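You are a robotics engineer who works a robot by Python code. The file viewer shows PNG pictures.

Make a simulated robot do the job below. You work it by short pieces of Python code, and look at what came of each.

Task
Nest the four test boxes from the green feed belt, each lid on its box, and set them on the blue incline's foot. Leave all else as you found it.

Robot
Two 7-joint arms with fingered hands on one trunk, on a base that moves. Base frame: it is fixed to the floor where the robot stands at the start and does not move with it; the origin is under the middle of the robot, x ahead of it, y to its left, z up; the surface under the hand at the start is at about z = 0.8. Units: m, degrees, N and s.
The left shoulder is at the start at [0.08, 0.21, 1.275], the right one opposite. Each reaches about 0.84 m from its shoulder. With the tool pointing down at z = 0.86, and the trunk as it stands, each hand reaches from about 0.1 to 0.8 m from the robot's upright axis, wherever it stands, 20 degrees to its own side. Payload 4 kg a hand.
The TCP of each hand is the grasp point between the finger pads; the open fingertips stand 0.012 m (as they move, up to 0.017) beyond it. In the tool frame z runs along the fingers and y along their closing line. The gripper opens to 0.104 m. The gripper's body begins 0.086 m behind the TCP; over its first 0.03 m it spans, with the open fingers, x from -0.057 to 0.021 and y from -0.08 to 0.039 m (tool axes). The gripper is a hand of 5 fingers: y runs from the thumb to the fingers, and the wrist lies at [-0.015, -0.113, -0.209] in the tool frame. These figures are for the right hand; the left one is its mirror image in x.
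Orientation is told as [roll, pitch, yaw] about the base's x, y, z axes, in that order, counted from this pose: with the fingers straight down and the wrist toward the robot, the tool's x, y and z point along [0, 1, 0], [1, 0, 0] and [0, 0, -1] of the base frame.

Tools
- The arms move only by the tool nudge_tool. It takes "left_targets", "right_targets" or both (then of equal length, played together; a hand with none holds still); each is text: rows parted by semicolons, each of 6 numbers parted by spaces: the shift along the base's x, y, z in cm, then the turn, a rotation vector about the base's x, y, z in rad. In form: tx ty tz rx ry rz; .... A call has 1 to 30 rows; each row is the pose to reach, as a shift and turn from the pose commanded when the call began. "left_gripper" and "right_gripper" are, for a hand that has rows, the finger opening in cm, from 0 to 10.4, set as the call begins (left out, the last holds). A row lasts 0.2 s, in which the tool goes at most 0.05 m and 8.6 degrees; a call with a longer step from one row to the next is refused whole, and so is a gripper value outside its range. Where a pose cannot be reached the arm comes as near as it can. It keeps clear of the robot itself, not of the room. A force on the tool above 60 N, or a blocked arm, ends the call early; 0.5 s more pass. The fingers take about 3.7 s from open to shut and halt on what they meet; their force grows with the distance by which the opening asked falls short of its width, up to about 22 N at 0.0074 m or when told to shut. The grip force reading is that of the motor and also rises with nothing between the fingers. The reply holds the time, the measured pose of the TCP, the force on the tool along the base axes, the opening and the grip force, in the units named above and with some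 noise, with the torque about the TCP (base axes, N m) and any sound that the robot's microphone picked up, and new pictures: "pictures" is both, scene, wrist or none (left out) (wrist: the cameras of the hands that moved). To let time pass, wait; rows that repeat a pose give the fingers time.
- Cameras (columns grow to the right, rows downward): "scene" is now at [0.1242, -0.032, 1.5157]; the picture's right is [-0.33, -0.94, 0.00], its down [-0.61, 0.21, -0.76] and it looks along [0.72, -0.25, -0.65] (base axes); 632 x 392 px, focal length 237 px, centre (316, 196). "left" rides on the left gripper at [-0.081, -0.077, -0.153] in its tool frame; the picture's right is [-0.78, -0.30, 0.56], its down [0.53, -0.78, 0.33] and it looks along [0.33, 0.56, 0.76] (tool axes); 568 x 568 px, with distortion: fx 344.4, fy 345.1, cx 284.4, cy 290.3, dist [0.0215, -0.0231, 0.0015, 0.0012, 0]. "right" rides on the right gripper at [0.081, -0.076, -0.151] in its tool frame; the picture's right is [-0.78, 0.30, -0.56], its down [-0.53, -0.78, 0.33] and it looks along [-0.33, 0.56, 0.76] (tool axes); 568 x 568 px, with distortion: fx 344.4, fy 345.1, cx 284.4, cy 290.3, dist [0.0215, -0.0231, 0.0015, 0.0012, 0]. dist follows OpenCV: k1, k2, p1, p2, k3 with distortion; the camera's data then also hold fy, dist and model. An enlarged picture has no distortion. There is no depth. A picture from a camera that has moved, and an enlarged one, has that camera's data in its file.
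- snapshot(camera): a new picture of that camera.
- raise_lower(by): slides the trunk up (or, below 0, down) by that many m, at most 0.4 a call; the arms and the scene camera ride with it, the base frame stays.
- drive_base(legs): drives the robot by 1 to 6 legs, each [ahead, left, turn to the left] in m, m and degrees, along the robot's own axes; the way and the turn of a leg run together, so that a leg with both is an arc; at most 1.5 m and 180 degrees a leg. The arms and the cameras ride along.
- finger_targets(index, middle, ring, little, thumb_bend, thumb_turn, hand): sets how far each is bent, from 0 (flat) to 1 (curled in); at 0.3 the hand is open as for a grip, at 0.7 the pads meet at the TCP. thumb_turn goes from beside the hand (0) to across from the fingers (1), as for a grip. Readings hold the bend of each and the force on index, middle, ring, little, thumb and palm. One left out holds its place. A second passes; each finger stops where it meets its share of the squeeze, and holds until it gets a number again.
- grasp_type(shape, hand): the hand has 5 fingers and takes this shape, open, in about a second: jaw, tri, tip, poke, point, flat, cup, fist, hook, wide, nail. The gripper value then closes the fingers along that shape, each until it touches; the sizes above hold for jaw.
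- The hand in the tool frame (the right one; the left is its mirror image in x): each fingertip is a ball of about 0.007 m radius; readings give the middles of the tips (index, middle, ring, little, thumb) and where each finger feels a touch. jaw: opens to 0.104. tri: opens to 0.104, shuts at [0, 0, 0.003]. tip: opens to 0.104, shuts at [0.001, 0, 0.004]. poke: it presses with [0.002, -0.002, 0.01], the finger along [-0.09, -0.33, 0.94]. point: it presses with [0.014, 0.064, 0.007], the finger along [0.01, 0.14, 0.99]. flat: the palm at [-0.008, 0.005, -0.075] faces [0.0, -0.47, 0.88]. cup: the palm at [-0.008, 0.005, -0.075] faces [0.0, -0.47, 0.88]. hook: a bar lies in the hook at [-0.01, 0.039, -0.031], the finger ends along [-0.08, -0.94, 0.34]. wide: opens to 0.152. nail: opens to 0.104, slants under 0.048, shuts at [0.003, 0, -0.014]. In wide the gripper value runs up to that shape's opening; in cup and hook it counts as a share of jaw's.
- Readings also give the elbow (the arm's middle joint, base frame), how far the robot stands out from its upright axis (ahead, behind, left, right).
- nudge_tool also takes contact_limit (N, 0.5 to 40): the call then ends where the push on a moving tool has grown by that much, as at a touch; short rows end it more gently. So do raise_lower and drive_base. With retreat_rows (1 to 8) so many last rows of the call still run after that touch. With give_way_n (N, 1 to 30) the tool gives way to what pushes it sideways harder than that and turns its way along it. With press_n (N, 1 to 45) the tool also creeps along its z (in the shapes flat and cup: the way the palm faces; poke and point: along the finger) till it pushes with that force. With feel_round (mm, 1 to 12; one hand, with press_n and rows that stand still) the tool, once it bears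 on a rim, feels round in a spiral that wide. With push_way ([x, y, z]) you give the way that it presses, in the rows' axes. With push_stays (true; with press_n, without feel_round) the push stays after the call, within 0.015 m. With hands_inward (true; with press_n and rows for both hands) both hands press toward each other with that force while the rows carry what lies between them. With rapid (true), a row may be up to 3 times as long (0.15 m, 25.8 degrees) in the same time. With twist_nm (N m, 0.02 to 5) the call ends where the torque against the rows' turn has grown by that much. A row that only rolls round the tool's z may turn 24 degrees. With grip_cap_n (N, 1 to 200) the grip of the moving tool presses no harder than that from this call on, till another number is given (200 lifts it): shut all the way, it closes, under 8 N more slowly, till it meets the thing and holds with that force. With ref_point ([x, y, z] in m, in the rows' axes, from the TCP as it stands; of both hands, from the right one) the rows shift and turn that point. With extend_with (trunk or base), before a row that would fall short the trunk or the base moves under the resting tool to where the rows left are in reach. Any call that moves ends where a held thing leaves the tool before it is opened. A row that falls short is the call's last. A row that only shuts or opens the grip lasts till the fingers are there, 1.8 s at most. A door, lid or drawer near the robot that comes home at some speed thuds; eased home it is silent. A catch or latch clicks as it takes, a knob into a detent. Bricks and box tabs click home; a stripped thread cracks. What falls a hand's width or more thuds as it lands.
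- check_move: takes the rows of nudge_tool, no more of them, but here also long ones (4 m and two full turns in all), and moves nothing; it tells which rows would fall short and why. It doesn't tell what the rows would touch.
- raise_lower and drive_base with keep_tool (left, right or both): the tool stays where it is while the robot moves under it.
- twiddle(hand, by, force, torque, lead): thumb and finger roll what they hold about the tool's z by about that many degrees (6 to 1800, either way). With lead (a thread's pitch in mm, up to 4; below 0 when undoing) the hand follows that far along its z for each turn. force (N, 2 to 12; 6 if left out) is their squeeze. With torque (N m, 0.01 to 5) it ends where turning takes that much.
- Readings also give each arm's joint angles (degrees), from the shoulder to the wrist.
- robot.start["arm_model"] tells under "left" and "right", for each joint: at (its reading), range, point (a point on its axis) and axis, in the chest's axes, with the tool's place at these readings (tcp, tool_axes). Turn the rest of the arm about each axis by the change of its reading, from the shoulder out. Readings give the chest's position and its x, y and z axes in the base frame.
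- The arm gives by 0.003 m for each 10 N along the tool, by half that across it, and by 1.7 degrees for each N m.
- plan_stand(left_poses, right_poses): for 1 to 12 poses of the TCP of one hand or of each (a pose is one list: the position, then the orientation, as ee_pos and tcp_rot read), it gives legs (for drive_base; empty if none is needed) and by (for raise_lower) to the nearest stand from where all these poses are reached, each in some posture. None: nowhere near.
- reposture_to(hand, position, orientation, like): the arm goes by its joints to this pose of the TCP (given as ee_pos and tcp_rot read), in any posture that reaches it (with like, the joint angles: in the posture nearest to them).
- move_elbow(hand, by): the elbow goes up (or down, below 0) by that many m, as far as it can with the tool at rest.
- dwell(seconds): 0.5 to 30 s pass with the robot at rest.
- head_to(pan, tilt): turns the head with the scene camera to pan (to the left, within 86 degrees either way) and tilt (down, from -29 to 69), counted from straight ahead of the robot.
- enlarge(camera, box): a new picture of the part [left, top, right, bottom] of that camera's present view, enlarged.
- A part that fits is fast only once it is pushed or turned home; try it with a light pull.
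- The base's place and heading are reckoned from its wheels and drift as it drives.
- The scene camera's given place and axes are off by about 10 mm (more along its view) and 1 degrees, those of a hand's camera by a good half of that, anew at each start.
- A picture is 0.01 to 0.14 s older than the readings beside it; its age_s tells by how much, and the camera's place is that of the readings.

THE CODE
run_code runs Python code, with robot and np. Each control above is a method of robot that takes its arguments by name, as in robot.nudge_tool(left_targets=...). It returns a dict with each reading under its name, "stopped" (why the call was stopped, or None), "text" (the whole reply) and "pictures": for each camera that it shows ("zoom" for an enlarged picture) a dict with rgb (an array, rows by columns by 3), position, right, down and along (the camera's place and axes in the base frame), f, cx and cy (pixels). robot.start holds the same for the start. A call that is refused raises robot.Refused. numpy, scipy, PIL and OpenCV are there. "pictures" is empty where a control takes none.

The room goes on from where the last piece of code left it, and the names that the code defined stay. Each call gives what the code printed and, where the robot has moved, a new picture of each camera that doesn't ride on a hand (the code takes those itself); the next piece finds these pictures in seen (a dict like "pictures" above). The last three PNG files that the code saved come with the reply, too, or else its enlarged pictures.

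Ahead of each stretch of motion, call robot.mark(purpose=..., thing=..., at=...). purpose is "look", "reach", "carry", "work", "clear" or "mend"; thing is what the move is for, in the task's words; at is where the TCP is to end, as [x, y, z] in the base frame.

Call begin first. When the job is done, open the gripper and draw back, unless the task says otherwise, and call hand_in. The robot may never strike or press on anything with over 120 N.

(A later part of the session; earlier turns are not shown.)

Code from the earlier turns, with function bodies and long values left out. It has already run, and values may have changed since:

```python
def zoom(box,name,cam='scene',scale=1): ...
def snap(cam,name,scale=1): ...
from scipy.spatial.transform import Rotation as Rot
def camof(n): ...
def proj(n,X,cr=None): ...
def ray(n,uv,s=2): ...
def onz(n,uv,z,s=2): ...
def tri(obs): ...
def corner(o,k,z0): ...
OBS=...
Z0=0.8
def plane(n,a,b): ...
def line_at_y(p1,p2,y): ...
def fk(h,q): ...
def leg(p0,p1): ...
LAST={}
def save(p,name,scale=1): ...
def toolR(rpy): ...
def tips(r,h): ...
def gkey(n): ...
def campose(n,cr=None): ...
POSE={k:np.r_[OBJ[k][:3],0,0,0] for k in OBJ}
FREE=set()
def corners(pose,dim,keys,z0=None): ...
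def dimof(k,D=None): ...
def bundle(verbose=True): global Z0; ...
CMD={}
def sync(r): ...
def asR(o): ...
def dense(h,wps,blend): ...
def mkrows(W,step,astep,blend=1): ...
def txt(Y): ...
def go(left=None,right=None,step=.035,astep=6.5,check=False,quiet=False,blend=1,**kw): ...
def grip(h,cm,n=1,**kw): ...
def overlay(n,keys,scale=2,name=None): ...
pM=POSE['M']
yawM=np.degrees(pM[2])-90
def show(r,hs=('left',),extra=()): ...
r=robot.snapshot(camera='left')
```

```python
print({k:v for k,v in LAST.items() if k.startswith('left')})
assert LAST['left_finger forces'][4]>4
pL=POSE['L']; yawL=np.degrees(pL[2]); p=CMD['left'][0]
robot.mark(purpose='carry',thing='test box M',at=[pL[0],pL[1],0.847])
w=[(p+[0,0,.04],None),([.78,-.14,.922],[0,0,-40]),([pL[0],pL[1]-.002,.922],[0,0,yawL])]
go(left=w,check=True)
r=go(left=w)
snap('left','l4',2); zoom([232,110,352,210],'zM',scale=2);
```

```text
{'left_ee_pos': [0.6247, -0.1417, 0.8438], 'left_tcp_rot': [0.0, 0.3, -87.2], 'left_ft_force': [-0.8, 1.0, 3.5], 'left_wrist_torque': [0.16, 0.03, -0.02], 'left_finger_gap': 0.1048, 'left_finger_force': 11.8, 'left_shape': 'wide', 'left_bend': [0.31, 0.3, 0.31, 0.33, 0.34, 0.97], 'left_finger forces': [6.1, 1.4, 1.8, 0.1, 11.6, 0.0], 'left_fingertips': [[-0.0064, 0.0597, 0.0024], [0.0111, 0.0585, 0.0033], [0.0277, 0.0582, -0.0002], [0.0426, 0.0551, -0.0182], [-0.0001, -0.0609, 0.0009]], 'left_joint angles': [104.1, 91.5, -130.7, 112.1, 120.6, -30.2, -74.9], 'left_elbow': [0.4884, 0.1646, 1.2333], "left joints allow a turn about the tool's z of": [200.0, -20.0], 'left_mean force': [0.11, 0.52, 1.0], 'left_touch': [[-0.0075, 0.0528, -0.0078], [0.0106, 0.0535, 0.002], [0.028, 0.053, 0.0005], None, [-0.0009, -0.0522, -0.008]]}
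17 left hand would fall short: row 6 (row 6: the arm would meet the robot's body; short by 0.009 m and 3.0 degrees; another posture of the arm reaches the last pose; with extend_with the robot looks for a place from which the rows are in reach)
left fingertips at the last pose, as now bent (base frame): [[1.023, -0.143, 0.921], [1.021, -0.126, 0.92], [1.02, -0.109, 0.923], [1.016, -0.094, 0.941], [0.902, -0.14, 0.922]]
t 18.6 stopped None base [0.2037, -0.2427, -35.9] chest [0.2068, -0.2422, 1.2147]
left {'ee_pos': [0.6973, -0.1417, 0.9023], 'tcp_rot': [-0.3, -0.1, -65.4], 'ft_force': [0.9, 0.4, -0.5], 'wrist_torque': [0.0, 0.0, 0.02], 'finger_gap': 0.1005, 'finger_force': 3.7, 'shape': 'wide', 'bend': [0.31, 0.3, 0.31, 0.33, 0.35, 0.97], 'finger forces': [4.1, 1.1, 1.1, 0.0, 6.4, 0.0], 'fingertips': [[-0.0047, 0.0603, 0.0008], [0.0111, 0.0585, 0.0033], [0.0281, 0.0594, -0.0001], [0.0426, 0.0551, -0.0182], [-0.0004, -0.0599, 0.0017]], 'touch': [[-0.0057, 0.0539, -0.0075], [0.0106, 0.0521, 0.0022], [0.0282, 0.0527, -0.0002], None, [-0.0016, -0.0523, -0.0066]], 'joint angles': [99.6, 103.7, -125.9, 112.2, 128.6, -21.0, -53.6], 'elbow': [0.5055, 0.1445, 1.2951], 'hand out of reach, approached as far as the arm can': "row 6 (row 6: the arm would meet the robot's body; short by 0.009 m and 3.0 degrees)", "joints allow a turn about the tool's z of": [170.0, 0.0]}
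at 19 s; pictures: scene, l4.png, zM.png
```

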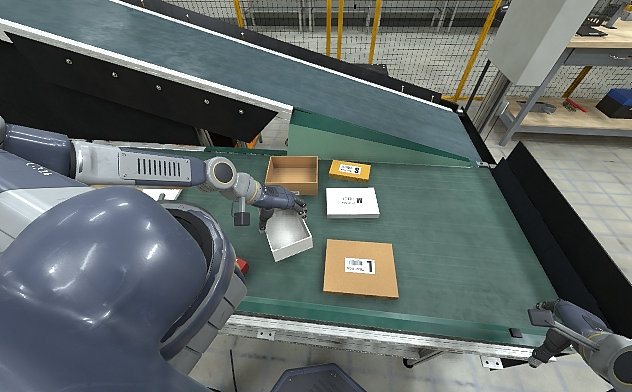

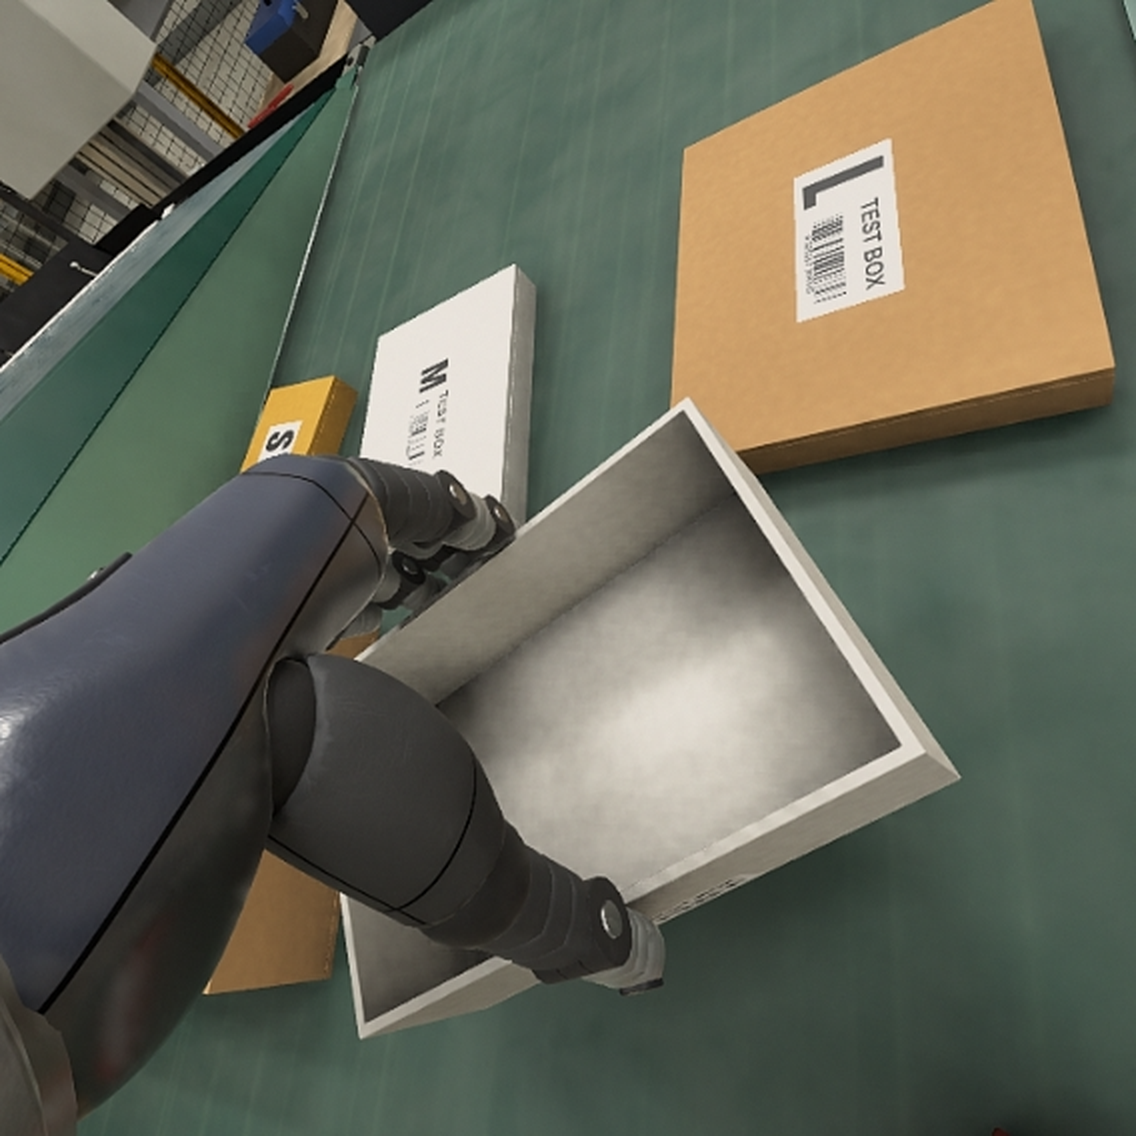

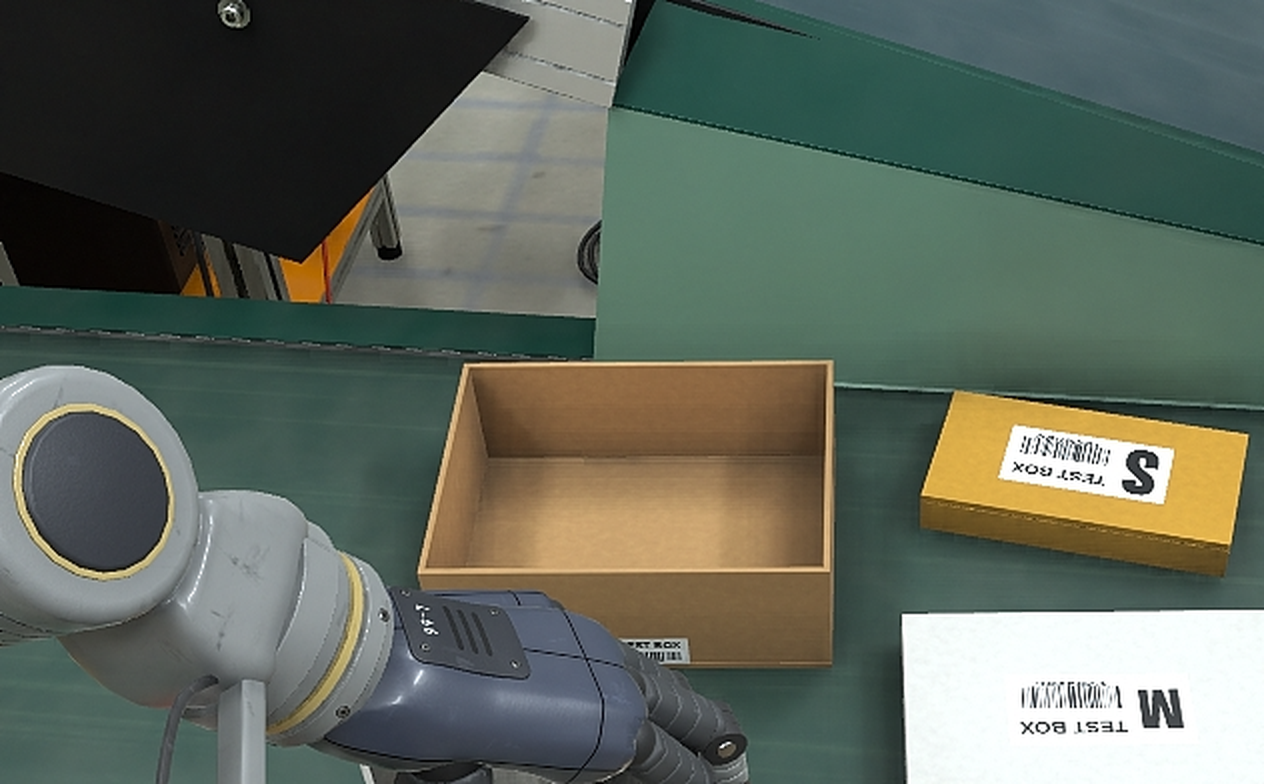

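```python
sync(r)
def go(left=None,right=None,step=.035,astep=6.5,check=False,quiet=False,blend=1,**kw):
    W={h:w for h,w in(('left',left),('right',right)) if w}
    rows=mkrows(W,step,astep,blend); a={h+'_targets':txt(Y) for h,Y in rows.items()}
    t=robot.check_move(**a)['text']
    if check: print(len(list(rows.values())[0]),[l for l in t.split('\n') if 'fingertips' not in l]); return 'fall short' not in t
    assert 'fall short' not in t, t
    r=robot.nudge_tool(**a,**kw)
    short=any('out of reach' in k for k in r)
    for h,Y in rows.items():
        CMD[h]=(CMD[h][0]+Y[-1,:3],Rot.from_rotvec(Y[-1,3:]).as_matrix()@CMD[h][1])
        if r['stopped'] or 'press_n' in kw: CMD[h]=(np.array(r[h+'_ee_pos'],float),CMD[h][1])
    if short: sync(r)
    show(r,tuple(W))
    return r
tgt=([pL[0],pL[1]-.002,.922],[0,0,yawL])
for w in ([tgt],[([.78,-.14,.915],None),tgt],[([.78,-.14,.915],None),([.84,-.14,.922],[0,0,-58]),tgt]):
    go(left=w,check=True)
```

```text
13 ['every row is in reach']
15 ["left hand would fall short: row 9 (row 9: the arm would meet the robot's body; short by 0.007 m and 2.0 degrees; another posture of the arm reaches the last pose; with extend_with the robot looks for a place from which the rows are in reach)"]
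16 ["left hand would fall short: row 11 (row 11: the arm would meet the robot's body; short by 0.012 m and 6.0 degrees; another posture of the arm reaches the last pose; with extend_with the robot looks for a place from which the rows are in reach)"]
at 19 s; pictures: scene
```

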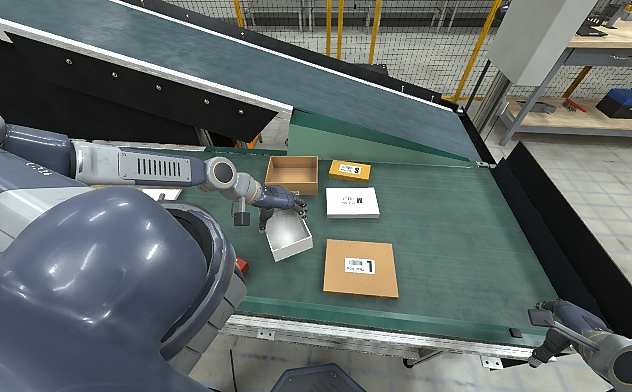

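```python
tgt=([pL[0],pL[1]-.002,.932],[0,0,yawL])
r=go(left=[tgt],step=.03)
snap('left','l4',2); zoom([232,110,352,210],'zM',scale=2);
```

```text
t 22.2 stopped None base [0.2037, -0.2427, -35.9] chest [0.2084, -0.2428, 1.2135]
left {'ee_pos': [0.9627, -0.1387, 0.9305], 'tcp_rot': [0.3, 0.4, 1.7], 'ft_force': [0.1, 0.0, -0.5], 'wrist_torque': [0.0, 0.01, -0.01], 'finger_gap': 0.0963, 'finger_force': 8.4, 'shape': 'wide', 'bend': [0.28, 0.3, 0.31, 0.33, 0.35, 0.97], 'finger forces': [7.4, 0.5, 0.9, 0.0, 9.8, 0.2], 'fingertips': [[-0.0057, 0.0598, 0.0024], [0.0111, 0.0585, 0.0033], [0.0278, 0.058, 0.0002], [0.0426, 0.0551, -0.0182], [-0.0001, -0.0607, 0.0011]], 'touch': [[-0.0067, 0.0528, -0.0031], [0.0104, 0.0518, 0.0026], [0.0281, 0.0524, -0.0009], None, [-0.0011, -0.0536, -0.005]], 'joint angles': [66.3, 99.4, -119.3, 72.3, 75.1, -40.3, 58.5], 'elbow': [0.6398, 0.0424, 1.2752], "joints allow a turn about the tool's z of": [90.0, -10.0]}
at 22 s; pictures: scene, l4.png, zM.png
```

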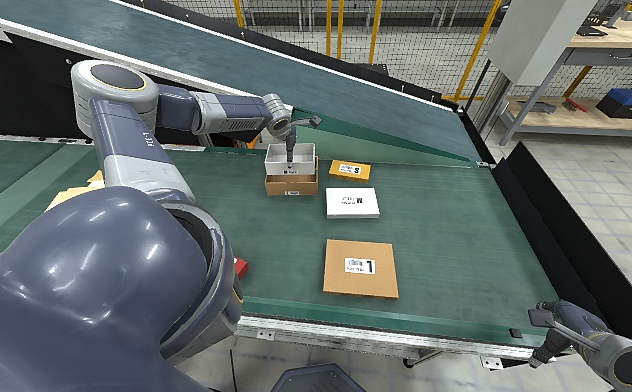

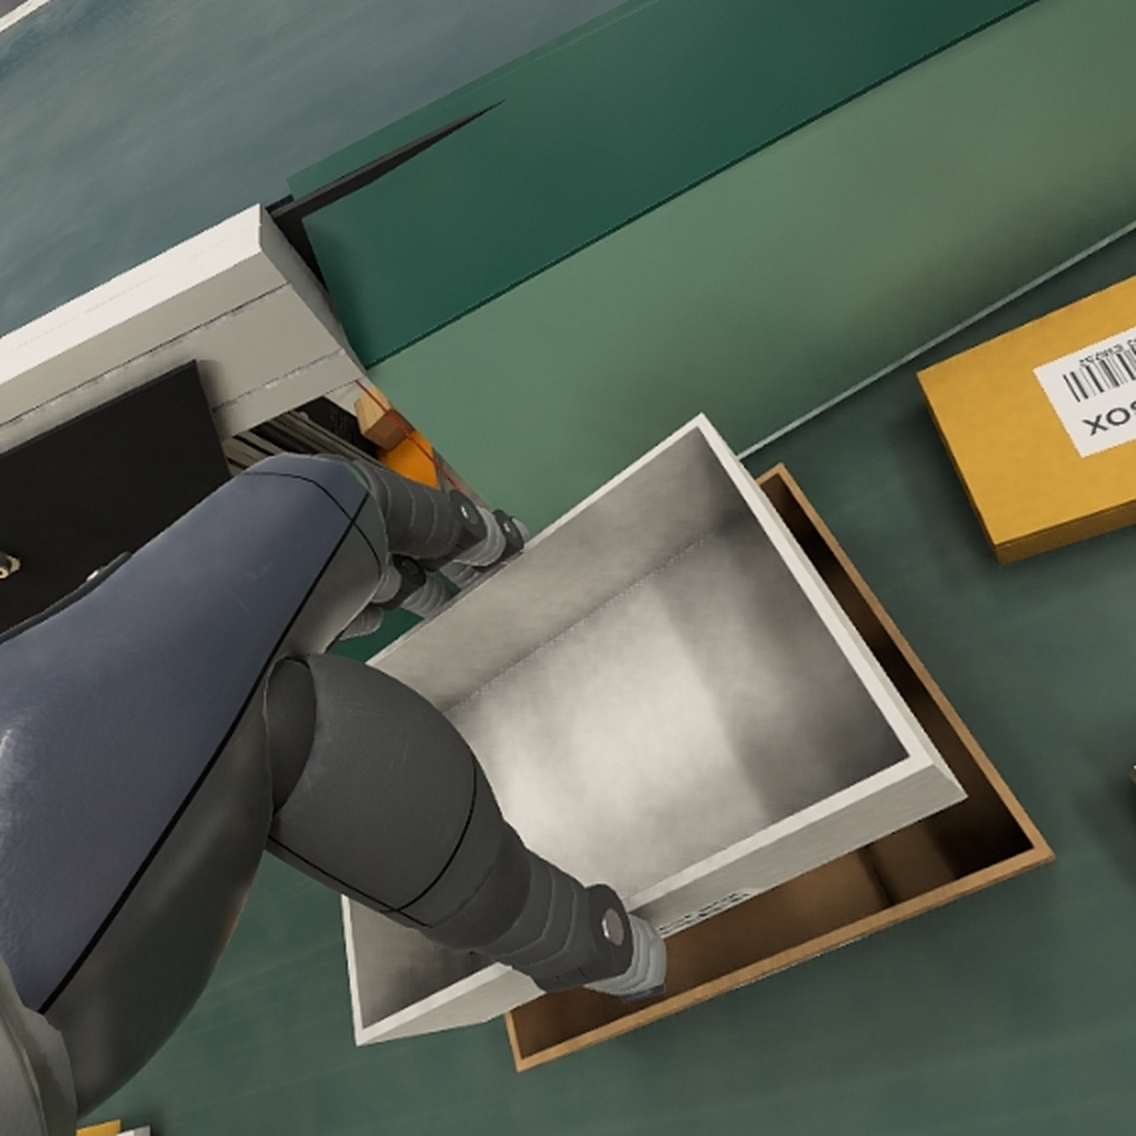

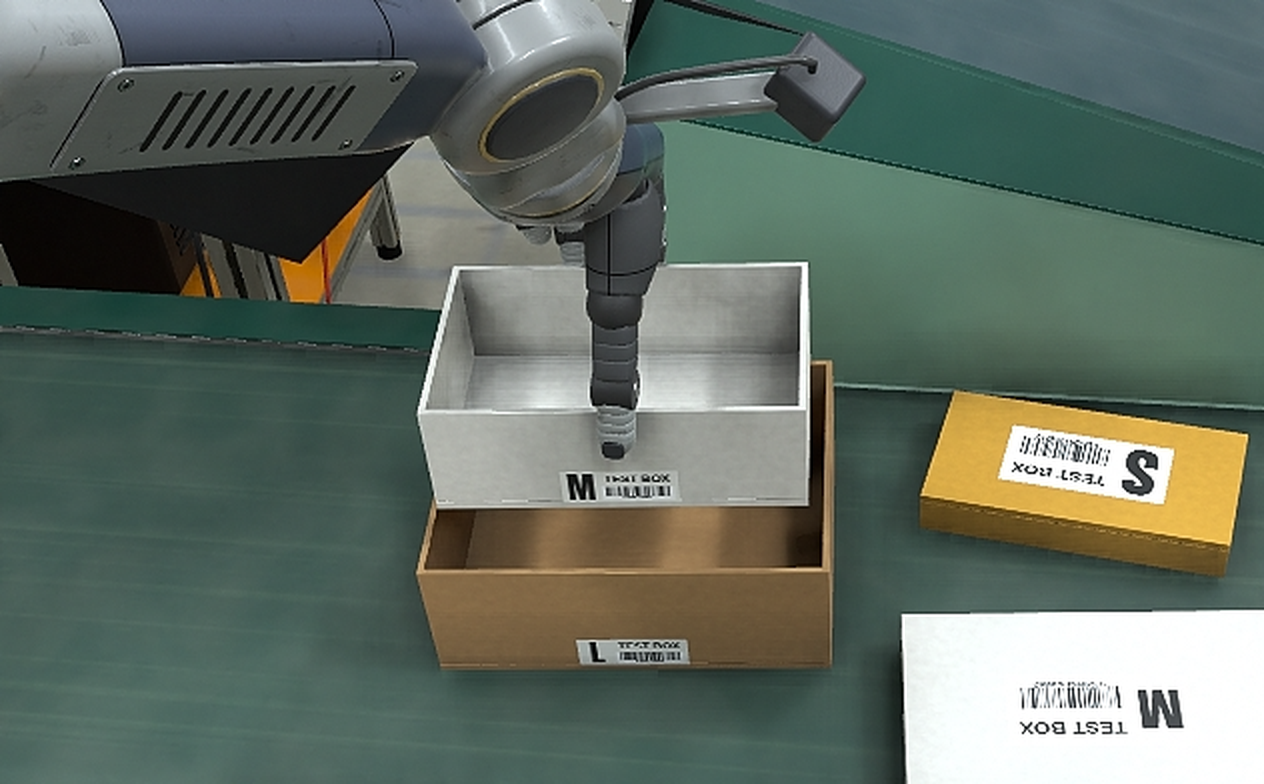

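```python
OBS['L']['l4']=dict(tFR=(781,463),tNR=(1056,858),tNL=(518,1072))
OBS['L']['zM']=dict(tFR=(833,361),tNR=(831,572),tNL=(416,575),bNL=(442,669),bNR=(832,667))
OBS['Sl']['l4']=dict(tFL=(918,373),tNL=(996,545),bNL=(1000,565))
OBS['Sl']['zM']=dict(tFL=(954,391),tFR=(1249,435),tNR=(1231,545),tNL=(920,496),bNL=(920,528),bNR=(1224,577))
OBS['Ml']['zM']=dict(tFL=(901,614))
OBS['M_h']={'l4':dict(tFR=(701,412),tNR=(932,762),tNL=(358,1046),bNR=(967,796)),
 'zM':dict(tFL=(454,266),tFR=(808,262),tNR=(807,409),tNL=(417,413),bNL=(436,508),bNR=(808,505))}
POSE['M_h']=np.array([.962,-.137,.02,.087,0,0]);FREE.add('M_h')
bundle()
```

```text
[('Ml', 'zA', [[-0.1, 0.2], [0.0, -0.2], [-0.2, 0.5], [-0.7, 1.2], [-3.0, -0.6], [0.5, -0.5]]), ('M', 'rA', [[-1.1, 0.3], [0.2, -0.1], [0.5, -0.6], [-0.1, 0.4], [-0.7, 2.5], [-1.7, -0.4]]), ('XS', 'zK', [[1.8, 4.3], [-1.5, -1.1]]), ('tip', 'lA', [-1.0, 4.9]), ('tip', 'lA', [-1.9, 3.2]), ('tip', 'lA', [-3.6, 1.0]), ('tip', 'rC', [0.6, -1.8]), ('tip', 'rC', [-2.2, -0.7]), ('tip', 'rC', [2.7, 7.1])]
L [ 0.9602 -0.1363  0.    ] [0.  0.  1.5] [0.1435 0.1791 0.0619] sd [0.0009 0.0006 0.0021] [0.0005 0.0004 0.0002]
Sl [ 1.007  -0.3483  0.    ] [  0.     0.   -12.31] [0.0798 0.1477 0.0213] sd [0.0012 0.0007 0.0026] [0.0004 0.0004 0.0003]
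Ml [ 0.8499 -0.3453  0.    ] [0. 0. 2.] [0.1164 0.1678 0.0208] sd [0.0009 0.0006 0.0024] [0.0005 0.0004 0.0003]
M [ 0.626  -0.1434  0.    ] [0.   0.   2.84] [0.1593 0.1075 0.0505] sd [0.0006 0.0006 0.002 ] [0.0004 0.0003 0.0002]
Ll [ 0.6157 -0.3533  0.    ] [ 0.    0.   -3.11] [0.1515 0.1872 0.0213] sd [0.0007 0.0007 0.002 ] [0.0004 0.0004 0.0003]
XS [0.6189 0.0205 0.    ] [  0.     0.   -24.98] [0.0411 0.125  0.0315] sd [0.0007 0.0007 0.0022] [0.0002 0.0003 0.0002]
S [0.7121 0.1919 0.    ] [ 0.    0.   -4.17] [0.1387 0.0717 0.04  ] sd [0.0009 0.0009 0.003 ] [0.0005 0.0004 0.0004]
M_h [ 0.9586 -0.1365  0.0837] [0.52 2.59 2.31] [0.1075 0.1593 0.0505] sd [0.0009 0.0007 0.0028] [0.0004 0.0003 0.0002]
scene [0.0008 0.0043 0.0109] [-0.2614 -1.0801  0.5364] [0.0012 0.0012 0.0013]
left [ 0.0036 -0.0001 -0.0037] [0.0652 0.7522 0.3116] [0.0005 0.0005 0.0009]
right [-0.0025  0.0006 -0.0144] [-0.1771  0.4504 -0.5703] [0.0006 0.0006 0.0012]
z0 0.7997836930562905 [0.001] {0: array([ 0.0018,  0.0011, -0.0131]), 1: array([0., 0., 0.])}
at 22 s; pictures: none, as the robot has not moved
```

```python
def poseT(p): return np.array([p[0],p[1],Z0+p[3]]),Rot.from_euler('xyz',[p[4],p[5],p[2]]).as_matrix()
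def aim(h,held,goal):
    a,Ra=poseT(held); b,Rb=poseT(goal); D=Rb@Ra.T
    return b+D@(CMD[h][0]-a), D@CMD[h][1]
pL=POSE['L']
pt,Rt=aim('left',POSE['M_h'],[pL[0]-.0005,pL[1],pL[2],.0025,0,np.radians(.5)]); print(pt)
r=go(left=[(pt+[0,0,.066],Rt),(pt+[0,0,.018],Rt)],step=.018)
r=go(left=[(pt+[0,0,-.001],Rt)],step=.003,contact_limit=3,blend=0)
snap('left','l5',2); zoom([242,130,342,200],'zN',scale=2);
```

```text
[ 0.9616 -0.1384  0.8509]
t 23.9 stopped None base [0.2037, -0.2427, -35.9] chest [0.2084, -0.2429, 1.2133]
left {'ee_pos': [0.9609, -0.1394, 0.8692], 'tcp_rot': [0.0, -1.6, 1.0], 'ft_force': [0.7, 0.0, -0.5], 'wrist_torque': [0.01, 0.01, -0.01], 'finger_gap': 0.0988, 'finger_force': 2.3, 'shape': 'wide', 'bend': [0.28, 0.3, 0.31, 0.33, 0.34, 0.97], 'finger forces': [4.4, 0.1, 0.4, 0.0, 5.8, 0.1], 'fingertips': [[-0.0057, 0.0598, 0.0024], [0.0111, 0.0585, 0.0033], [0.0272, 0.058, -0.0005], [0.0426, 0.0551, -0.0182], [-0.0002, -0.0615, 0.0006]], 'touch': [[-0.0058, 0.0521, -0.0012], None, [0.0265, 0.0518, -0.0015], None, [-0.0009, -0.0554, -0.0052]], 'joint angles': [65.4, 91.9, -123.9, 70.5, 61.9, -34.1, 68.2], 'elbow': [0.6422, 0.0422, 1.2386], "joints allow a turn about the tool's z of": [10.0, -100.0]}
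t 25.1 stopped stopped in row 4 (left hand): the force on the tool changed by as much as was asked; the commanded pose now lies on the row's line, as far along as the tool got base [0.2037, -0.2427, -35.9] chest [0.2075, -0.2425, 1.216]
left {'ee_pos': [0.9611, -0.1379, 0.8651], 'tcp_rot': [-0.1, -1.6, 1.0], 'ft_force': [0.4, 0.4, -0.9], 'wrist_torque': [0.0, -0.01, -0.01], 'finger_gap': 0.1031, 'finger_force': 11.9, 'shape': 'wide', 'bend': [0.29, 0.31, 0.31, 0.34, 0.33, 0.97], 'finger forces': [7.0, 1.6, 1.7, 0.1, 11.2, 0.0], 'fingertips': [[-0.0058, 0.0593, 0.0023], [0.0111, 0.0579, 0.0023], [0.0279, 0.0585, 0.001], [0.0423, 0.0534, -0.0173], [0.0007, -0.0606, 0.0011]], 'touch': [[-0.0057, 0.0532, -0.0004], [0.011, 0.0532, 0.0029], [0.0288, 0.0536, -0.0018], None, [0.0002, -0.0525, -0.0038]], 'joint angles': [65.4, 91.0, -123.9, 70.1, 60.8, -33.9, 68.6], 'elbow': [0.6465, 0.044, 1.2314], "joints allow a turn about the tool's z of": [10.0, -100.0]}
stopped in row 4 (left hand) the force on the tool changed by as much as was asked; the commanded pose now lies on the row's line, as far along as the tool got
at 25 s; pictures: scene, l5.png, zN.png
```

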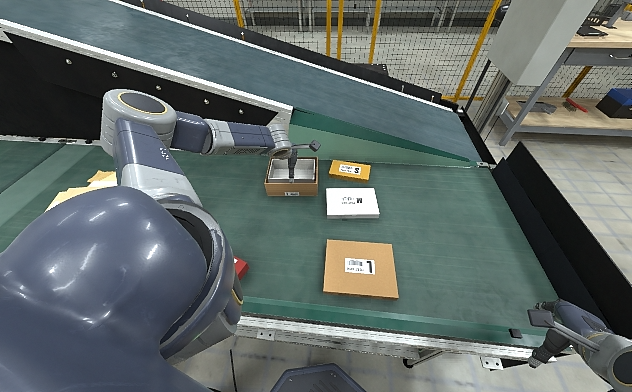

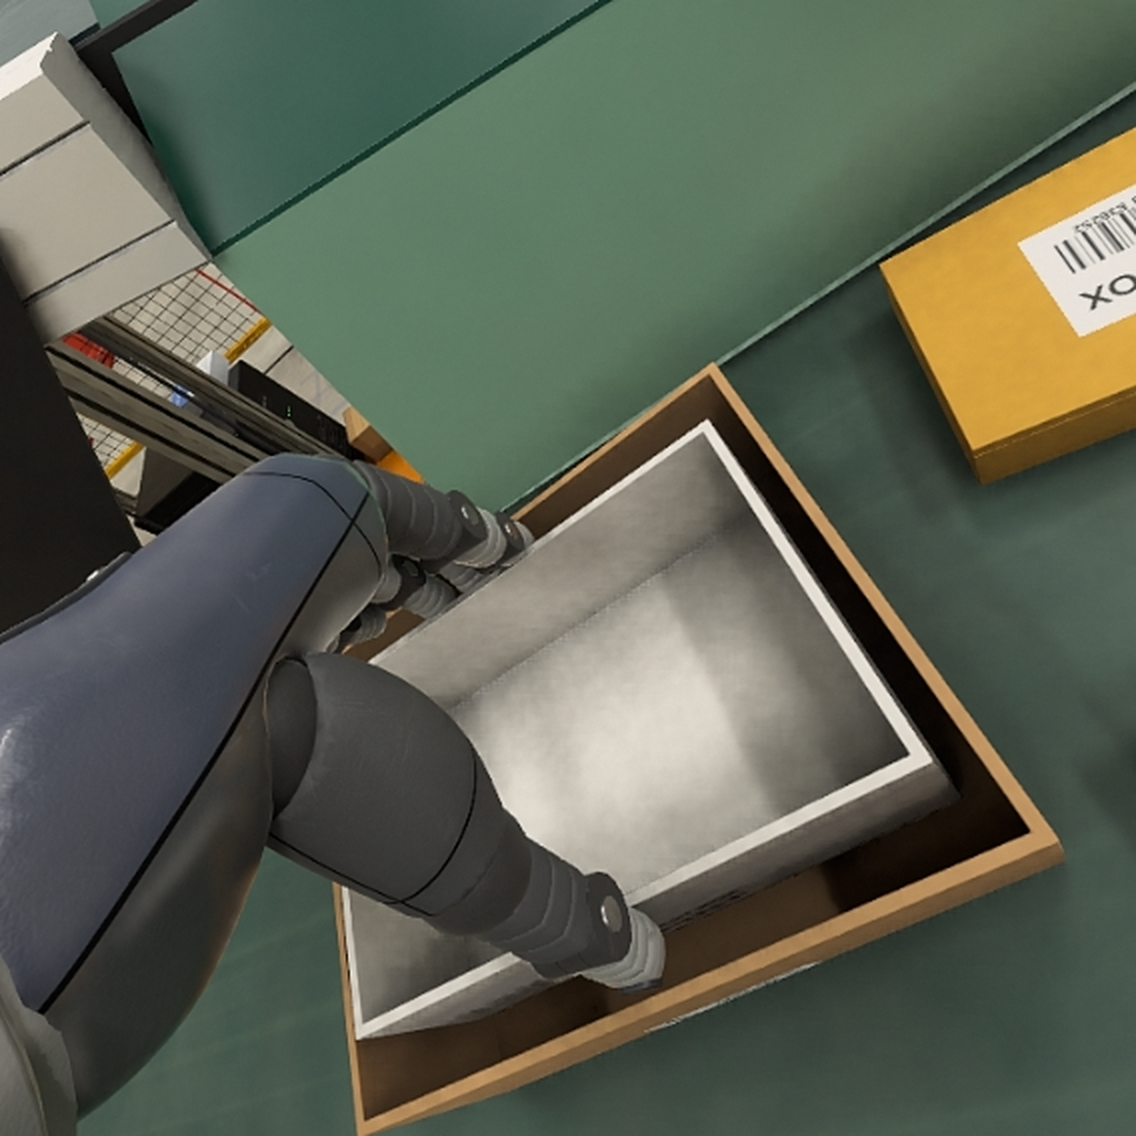

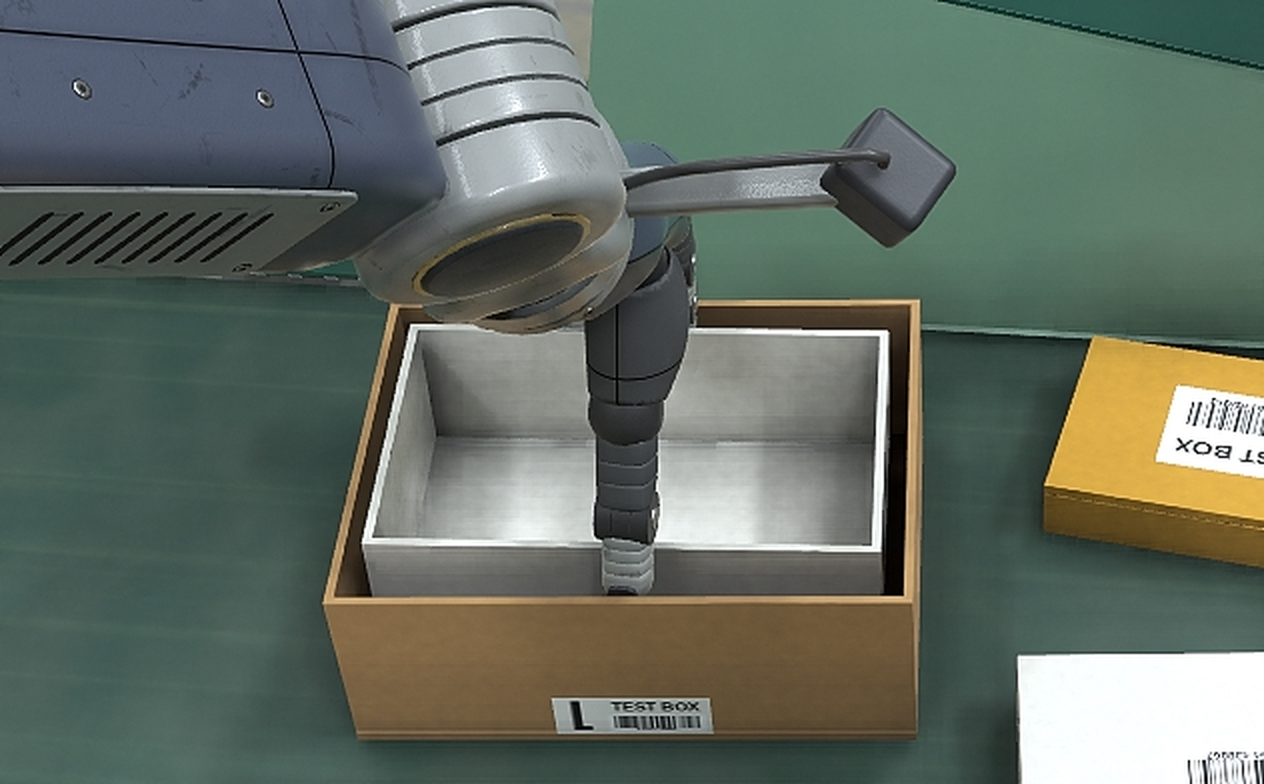

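```python
OBS['L']['l5']=dict(tFR=(714,361),tNR=(1057,841),bNR=(1064,860))
OBS['L']['zN']=dict(tFL=(390,304),tFR=(920,300),tNR=(917,602),tNL=(322,604),bNL=(359,739),bNR=(917,739))
OBS['Sl']['l5']=dict(tFL=(880,264),tNL=(973,452),bNL=(982,485))
OBS['Sl']['zN']=dict(tFL=(1092,337),tNL=(1044,485),bNL=(1044,530))
OBS['Ml']['zN']=dict(tFL=(1017,656))
OBS['M_h']={'l5':dict(tFR=(708,419),tNR=(932,761),tNL=(357,1039)),
 'zN':dict(tFL=(411,324),tFR=(888,330),tNR=(881,552),tNL=(362,544))}
bundle()
print(tips(LAST,'left'))
```

```text
[('L', 'zA', [[0.1, -1.1], [2.6, 0.4], [0.5, 0.4], [0.5, 0.5], [0.5, 1.5], [0.7, 0.6]]), ('L', 'lB', [[-1.6, -0.4], [-1.8, 0.5], [1.8, 0.3], [1.0, 2.4]]), ('L', 'rB', [[-0.0, -0.3], [-0.2, 0.5], [-0.4, 1.2], [0.1, 2.6], [1.2, 2.7]]), ('L', 'zI', [[0.2, 0.2], [-0.0, 2.5], [-1.5, 1.2], [-0.6, 0.6], [0.1, -1.5], [-0.5, -0.2]]), ('L', 'l4', [[2.4, 0.8], [0.7, 0.2], [0.3, 1.8]]), ('L', 'l5', [[-3.7, -0.1], [-0.7, -2.1], [0.5, -2.2]]), ('L', 'zN', [[0.2, -1.5], [-2.3, -2.3], [-3.5, -2.3], [1.7, -0.7], [0.3, -0.1], [0.1, -2.9]]), ('Sl', 'zI', [[-0.5, -0.4], [-0.1, -0.0], [0.4, 1.8], [0.5, -1.0], [-0.4, -2.6], [-0.2, -0.8]]), ('Sl', 'l5', [[1.3, 1.6], [2.0, 1.1], [1.5, 2.8]]), ('Ml', 'zA', [[-0.3, -0.2], [-0.1, -0.4], [-0.1, 0.6], [-0.7, 1.3], [-3.1, -0.6], [0.6, -0.5]]), ('XS', 'zK', [[1.6, 4.3], [-1.8, -1.1]]), ('tip', 'lA', [-1.7, 6.0]), ('tip', 'lA', [-2.9, 4.3]), ('tip', 'lA', [-5.0, 2.1]), ('tip', 'rC', [0.9, -1.3]), ('tip', 'rC', [-1.7, -0.0]), ('tip', 'rC', [3.5, 7.9])]
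L [ 0.9586 -0.137   0.    ] [0.   0.   1.42] [0.1429 0.1787 0.0618] sd [0.0009 0.0006 0.0021] [0.0005 0.0004 0.0002]
Sl [ 1.0065 -0.3485  0.    ] [  0.     0.   -12.39] [0.0796 0.1475 0.0211] sd [0.0011 0.0007 0.0025] [0.0004 0.0004 0.0003]
Ml [ 0.8493 -0.3455  0.    ] [0.   0.   2.02] [0.1164 0.1675 0.0207] sd [0.0009 0.0006 0.0023] [0.0005 0.0004 0.0003]
M [ 0.6257 -0.1441  0.    ] [0.   0.   2.87] [0.1589 0.1072 0.0504] sd [0.0006 0.0006 0.002 ] [0.0004 0.0003 0.0003]
Ll [ 0.6155 -0.3536  0.    ] [ 0.    0.   -3.08] [0.1511 0.1869 0.0212] sd [0.0007 0.0007 0.002 ] [0.0004 0.0004 0.0003]
XS [0.6185 0.0194 0.    ] [  0.     0.   -24.96] [0.041  0.1247 0.0314] sd [0.0007 0.0007 0.0022] [0.0002 0.0003 0.0002]
S [0.7114 0.1903 0.    ] [ 0.    0.   -4.15] [0.1383 0.0715 0.0399] sd [0.0009 0.0009 0.003 ] [0.0005 0.0004 0.0004]
M_h [ 0.9596 -0.1356  0.0135] [1.6  1.06 1.27] [0.1072 0.1589 0.0504] sd [0.0009 0.0007 0.0028] [0.0004 0.0003 0.0003]
scene [0.0006 0.0045 0.0125] [-0.2671 -1.0564  0.5306] [0.0012 0.0012 0.0013]
left [ 0.0036 -0.0005 -0.0029] [0.0334 0.7551 0.2792] [0.0005 0.0005 0.0009]
right [-0.0026  0.0004 -0.0138] [-0.1857  0.4659 -0.5908] [0.0006 0.0006 0.0012]
z0 0.8000190830155101 [0.001] {0: array([ 0.0016,  0.0003, -0.0129]), 1: array([0., 0., 0.])}
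[[ 1.0205 -0.1427  0.8645]
 [ 1.0188 -0.1258  0.8644]
 [ 1.0191 -0.109   0.8657]
 [ 1.0133 -0.0947  0.8838]
 [ 0.9006 -0.1383  0.8623]]
at 25 s; pictures: none, as the robot has not moved
```

```python
OBS['L_1']={n:OBS['L'].pop(n) for n in('l5','zN')}; POSE['L_1']=POSE['L'].copy()
bundle(False); print(POSE['L_1'],POSE['M_h'])
p=CMD['left'][0]
r=go(left=[(p+[.001,-.0008,-.003],None),(p+[.0008,-.001,-.012],None)],step=.003,contact_limit=5,blend=0)
snap('left','l6',2); zoom([242,130,342,200],'zO',scale=2);
```

```text
[ 0.9567 -0.1371  0.0219  0.      0.      0.    ] [ 0.9574 -0.1355  0.0236  0.0142  0.0268  0.0212]
t 27.2 stopped stopped in row 5 (left hand): the force on the tool changed by as much as was asked; the commanded pose now lies on the row's line, as far along as the tool got base [0.2037, -0.2427, -35.9] chest [0.207, -0.2427, 1.216]
left {'ee_pos': [0.9616, -0.139, 0.8551], 'tcp_rot': [0.2, -1.9, 0.9], 'ft_force': [-0.6, -0.4, 0.3], 'wrist_torque': [0.03, -0.04, -0.01], 'finger_gap': 0.099, 'finger_force': 10.3, 'shape': 'wide', 'bend': [0.3, 0.3, 0.3, 0.34, 0.34, 0.97], 'finger forces': [4.0, 2.9, 2.1, 0.0, 8.4, 0.0], 'fingertips': [[-0.0057, 0.0606, 0.0015], [0.011, 0.0591, 0.0034], [0.0283, 0.0589, 0.0009], [0.0423, 0.0534, -0.0173], [0.0004, -0.059, 0.0018]], 'touch': [[-0.0058, 0.054, -0.0006], [0.0111, 0.0587, 0.001], [0.0283, 0.0539, 0.0002], None, [0.0004, -0.0519, -0.004]], 'joint angles': [65.0, 89.3, -124.0, 69.0, 58.7, -33.4, 69.7], 'elbow': [0.6467, 0.041, 1.2241], "joints allow a turn about the tool's z of": [10.0, -90.0]}
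stopped in row 5 (left hand) the force on the tool changed by as much as was asked; the commanded pose now lies on the row's line, as far along as the tool got
at 27 s; pictures: scene, l6.png, zO.png
```

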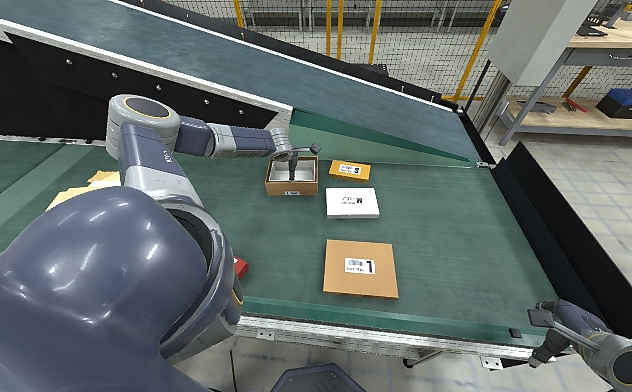

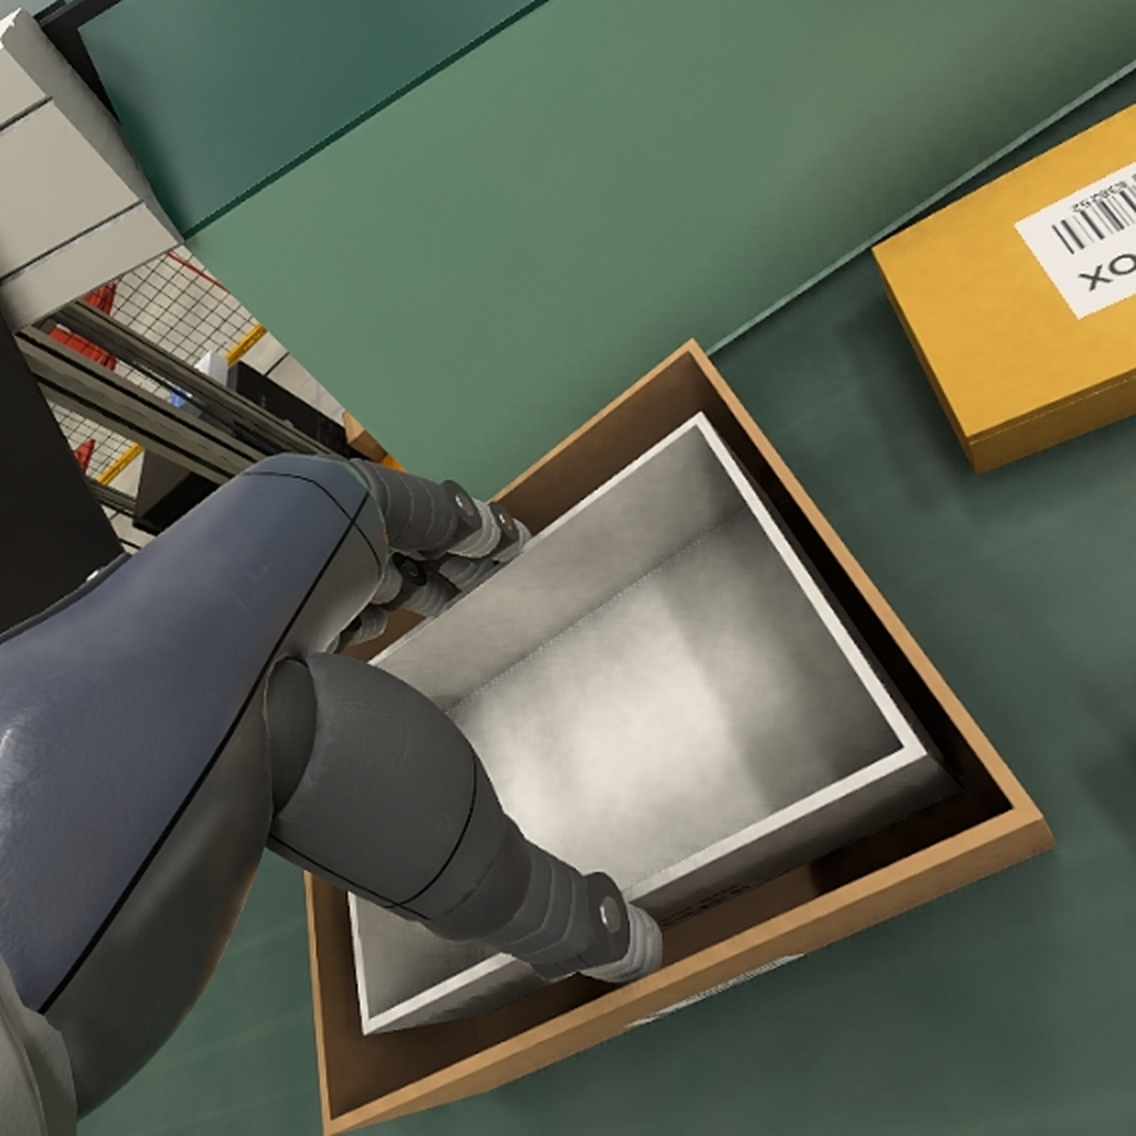

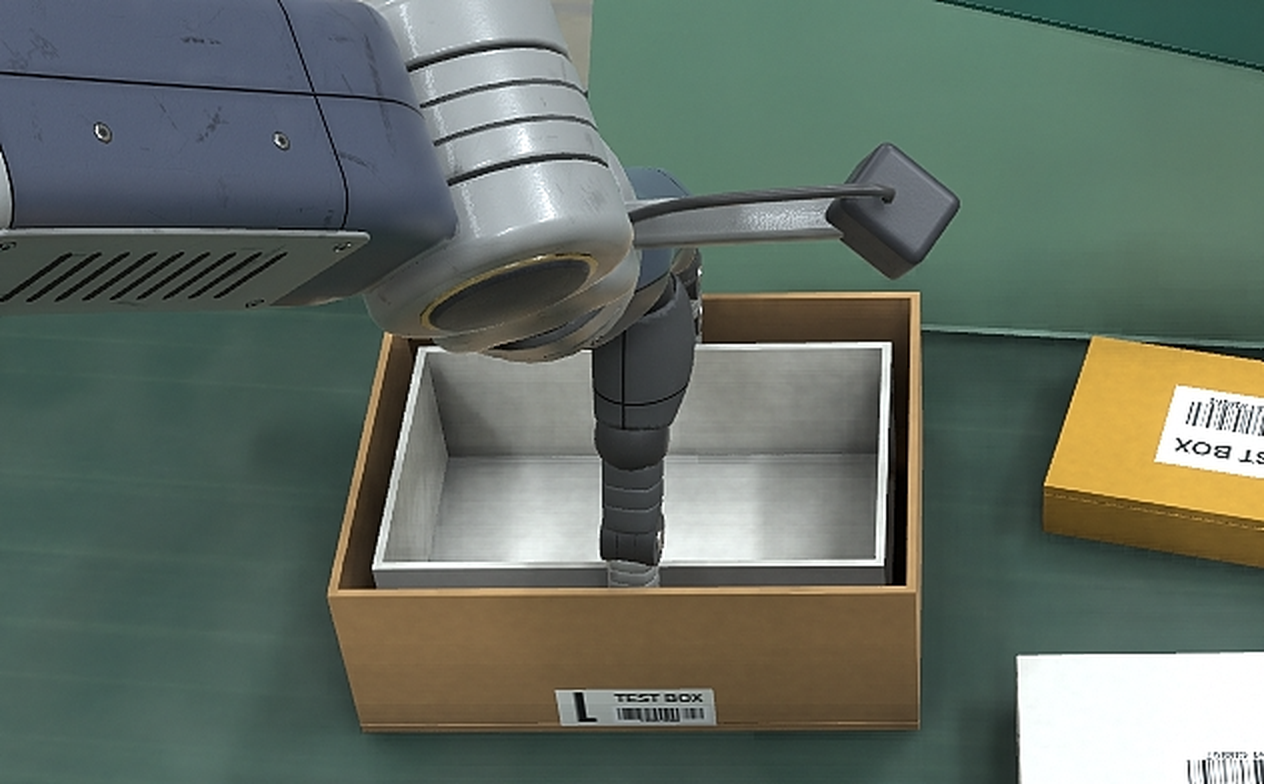

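```python
p=CMD['left'][0]
robot.mark(purpose='clear',thing='test box M',at=list(p+[0,0,.04]))
r=grip('left',10.8,n=2)
r=go(left=[(p+[0,0,.018],None)],step=.005,blend=0)
snap('left','l6',2); zoom([242,130,342,200],'zO',scale=2);
```

```text
t 28.1 stopped None base [0.2037, -0.2427, -35.9] chest [0.2071, -0.2426, 1.216]
left {'ee_pos': [0.9615, -0.1388, 0.8551], 'tcp_rot': [0.1, -2.0, 0.9], 'ft_force': [0.6, -0.1, -0.4], 'mean force': [-0.27, 0.07, -0.09], 'wrist_torque': [-0.06, 0.03, 0.01], 'finger_gap': 0.1068, 'finger_force': 0.0, 'shape': 'wide', 'bend': [0.27, 0.3, 0.28, 0.34, 0.34, 0.97], 'finger forces': [0.8, 8.7, 0.0, 0.0, 9.8, 0.1], 'fingertips': [[-0.0049, 0.0632, 0.0008], [0.0112, 0.0603, 0.0035], [0.0273, 0.0626, -0.0012], [0.0423, 0.0534, -0.0173], [0.0001, -0.0609, 0.0007]], 'touch': [[-0.0069, 0.0549, -0.001], [0.011, 0.0642, -0.0036], None, None, [-0.0024, -0.0615, -0.0025]], 'joint angles': [65.0, 89.3, -124.0, 68.9, 59.0, -33.5, 69.5], 'elbow': [0.6467, 0.041, 1.2241], "joints allow a turn about the tool's z of": [10.0, -90.0]}
t 29.6 stopped None base [0.2037, -0.2427, -35.9] chest [0.2071, -0.2426, 1.216]
left {'ee_pos': [0.9636, -0.139, 0.872], 'tcp_rot': [0.0, -1.9, 0.9], 'ft_force': [0.0, 0.0, -0.6], 'wrist_torque': [0.0, -0.02, -0.01], 'finger_gap': 0.1149, 'finger_force': 12.1, 'shape': 'wide', 'bend': [0.29, 0.28, 0.28, 0.26, 0.33, 0.98], 'finger forces': [1.1, 4.0, 3.1, 0.1, 8.1, 0.0], 'fingertips': [[-0.0059, 0.0641, -0.002], [0.0117, 0.0629, 0.0012], [0.027, 0.062, -0.002], [0.043, 0.0604, -0.0215], [-0.0004, -0.0555, 0.0029]], 'touch': [[-0.0057, 0.0579, -0.002], [0.0113, 0.0581, 0.001], [0.0271, 0.0583, -0.003], None, [-0.0001, -0.0484, -0.0029]], 'joint angles': [65.7, 91.5, -122.7, 70.6, 61.2, -34.8, 67.7], 'elbow': [0.6416, 0.0438, 1.2366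], "joints allow a turn about the tool's z of": [10.0, -100.0]}
at 30 s; pictures: scene, l6.png, zO.png
```

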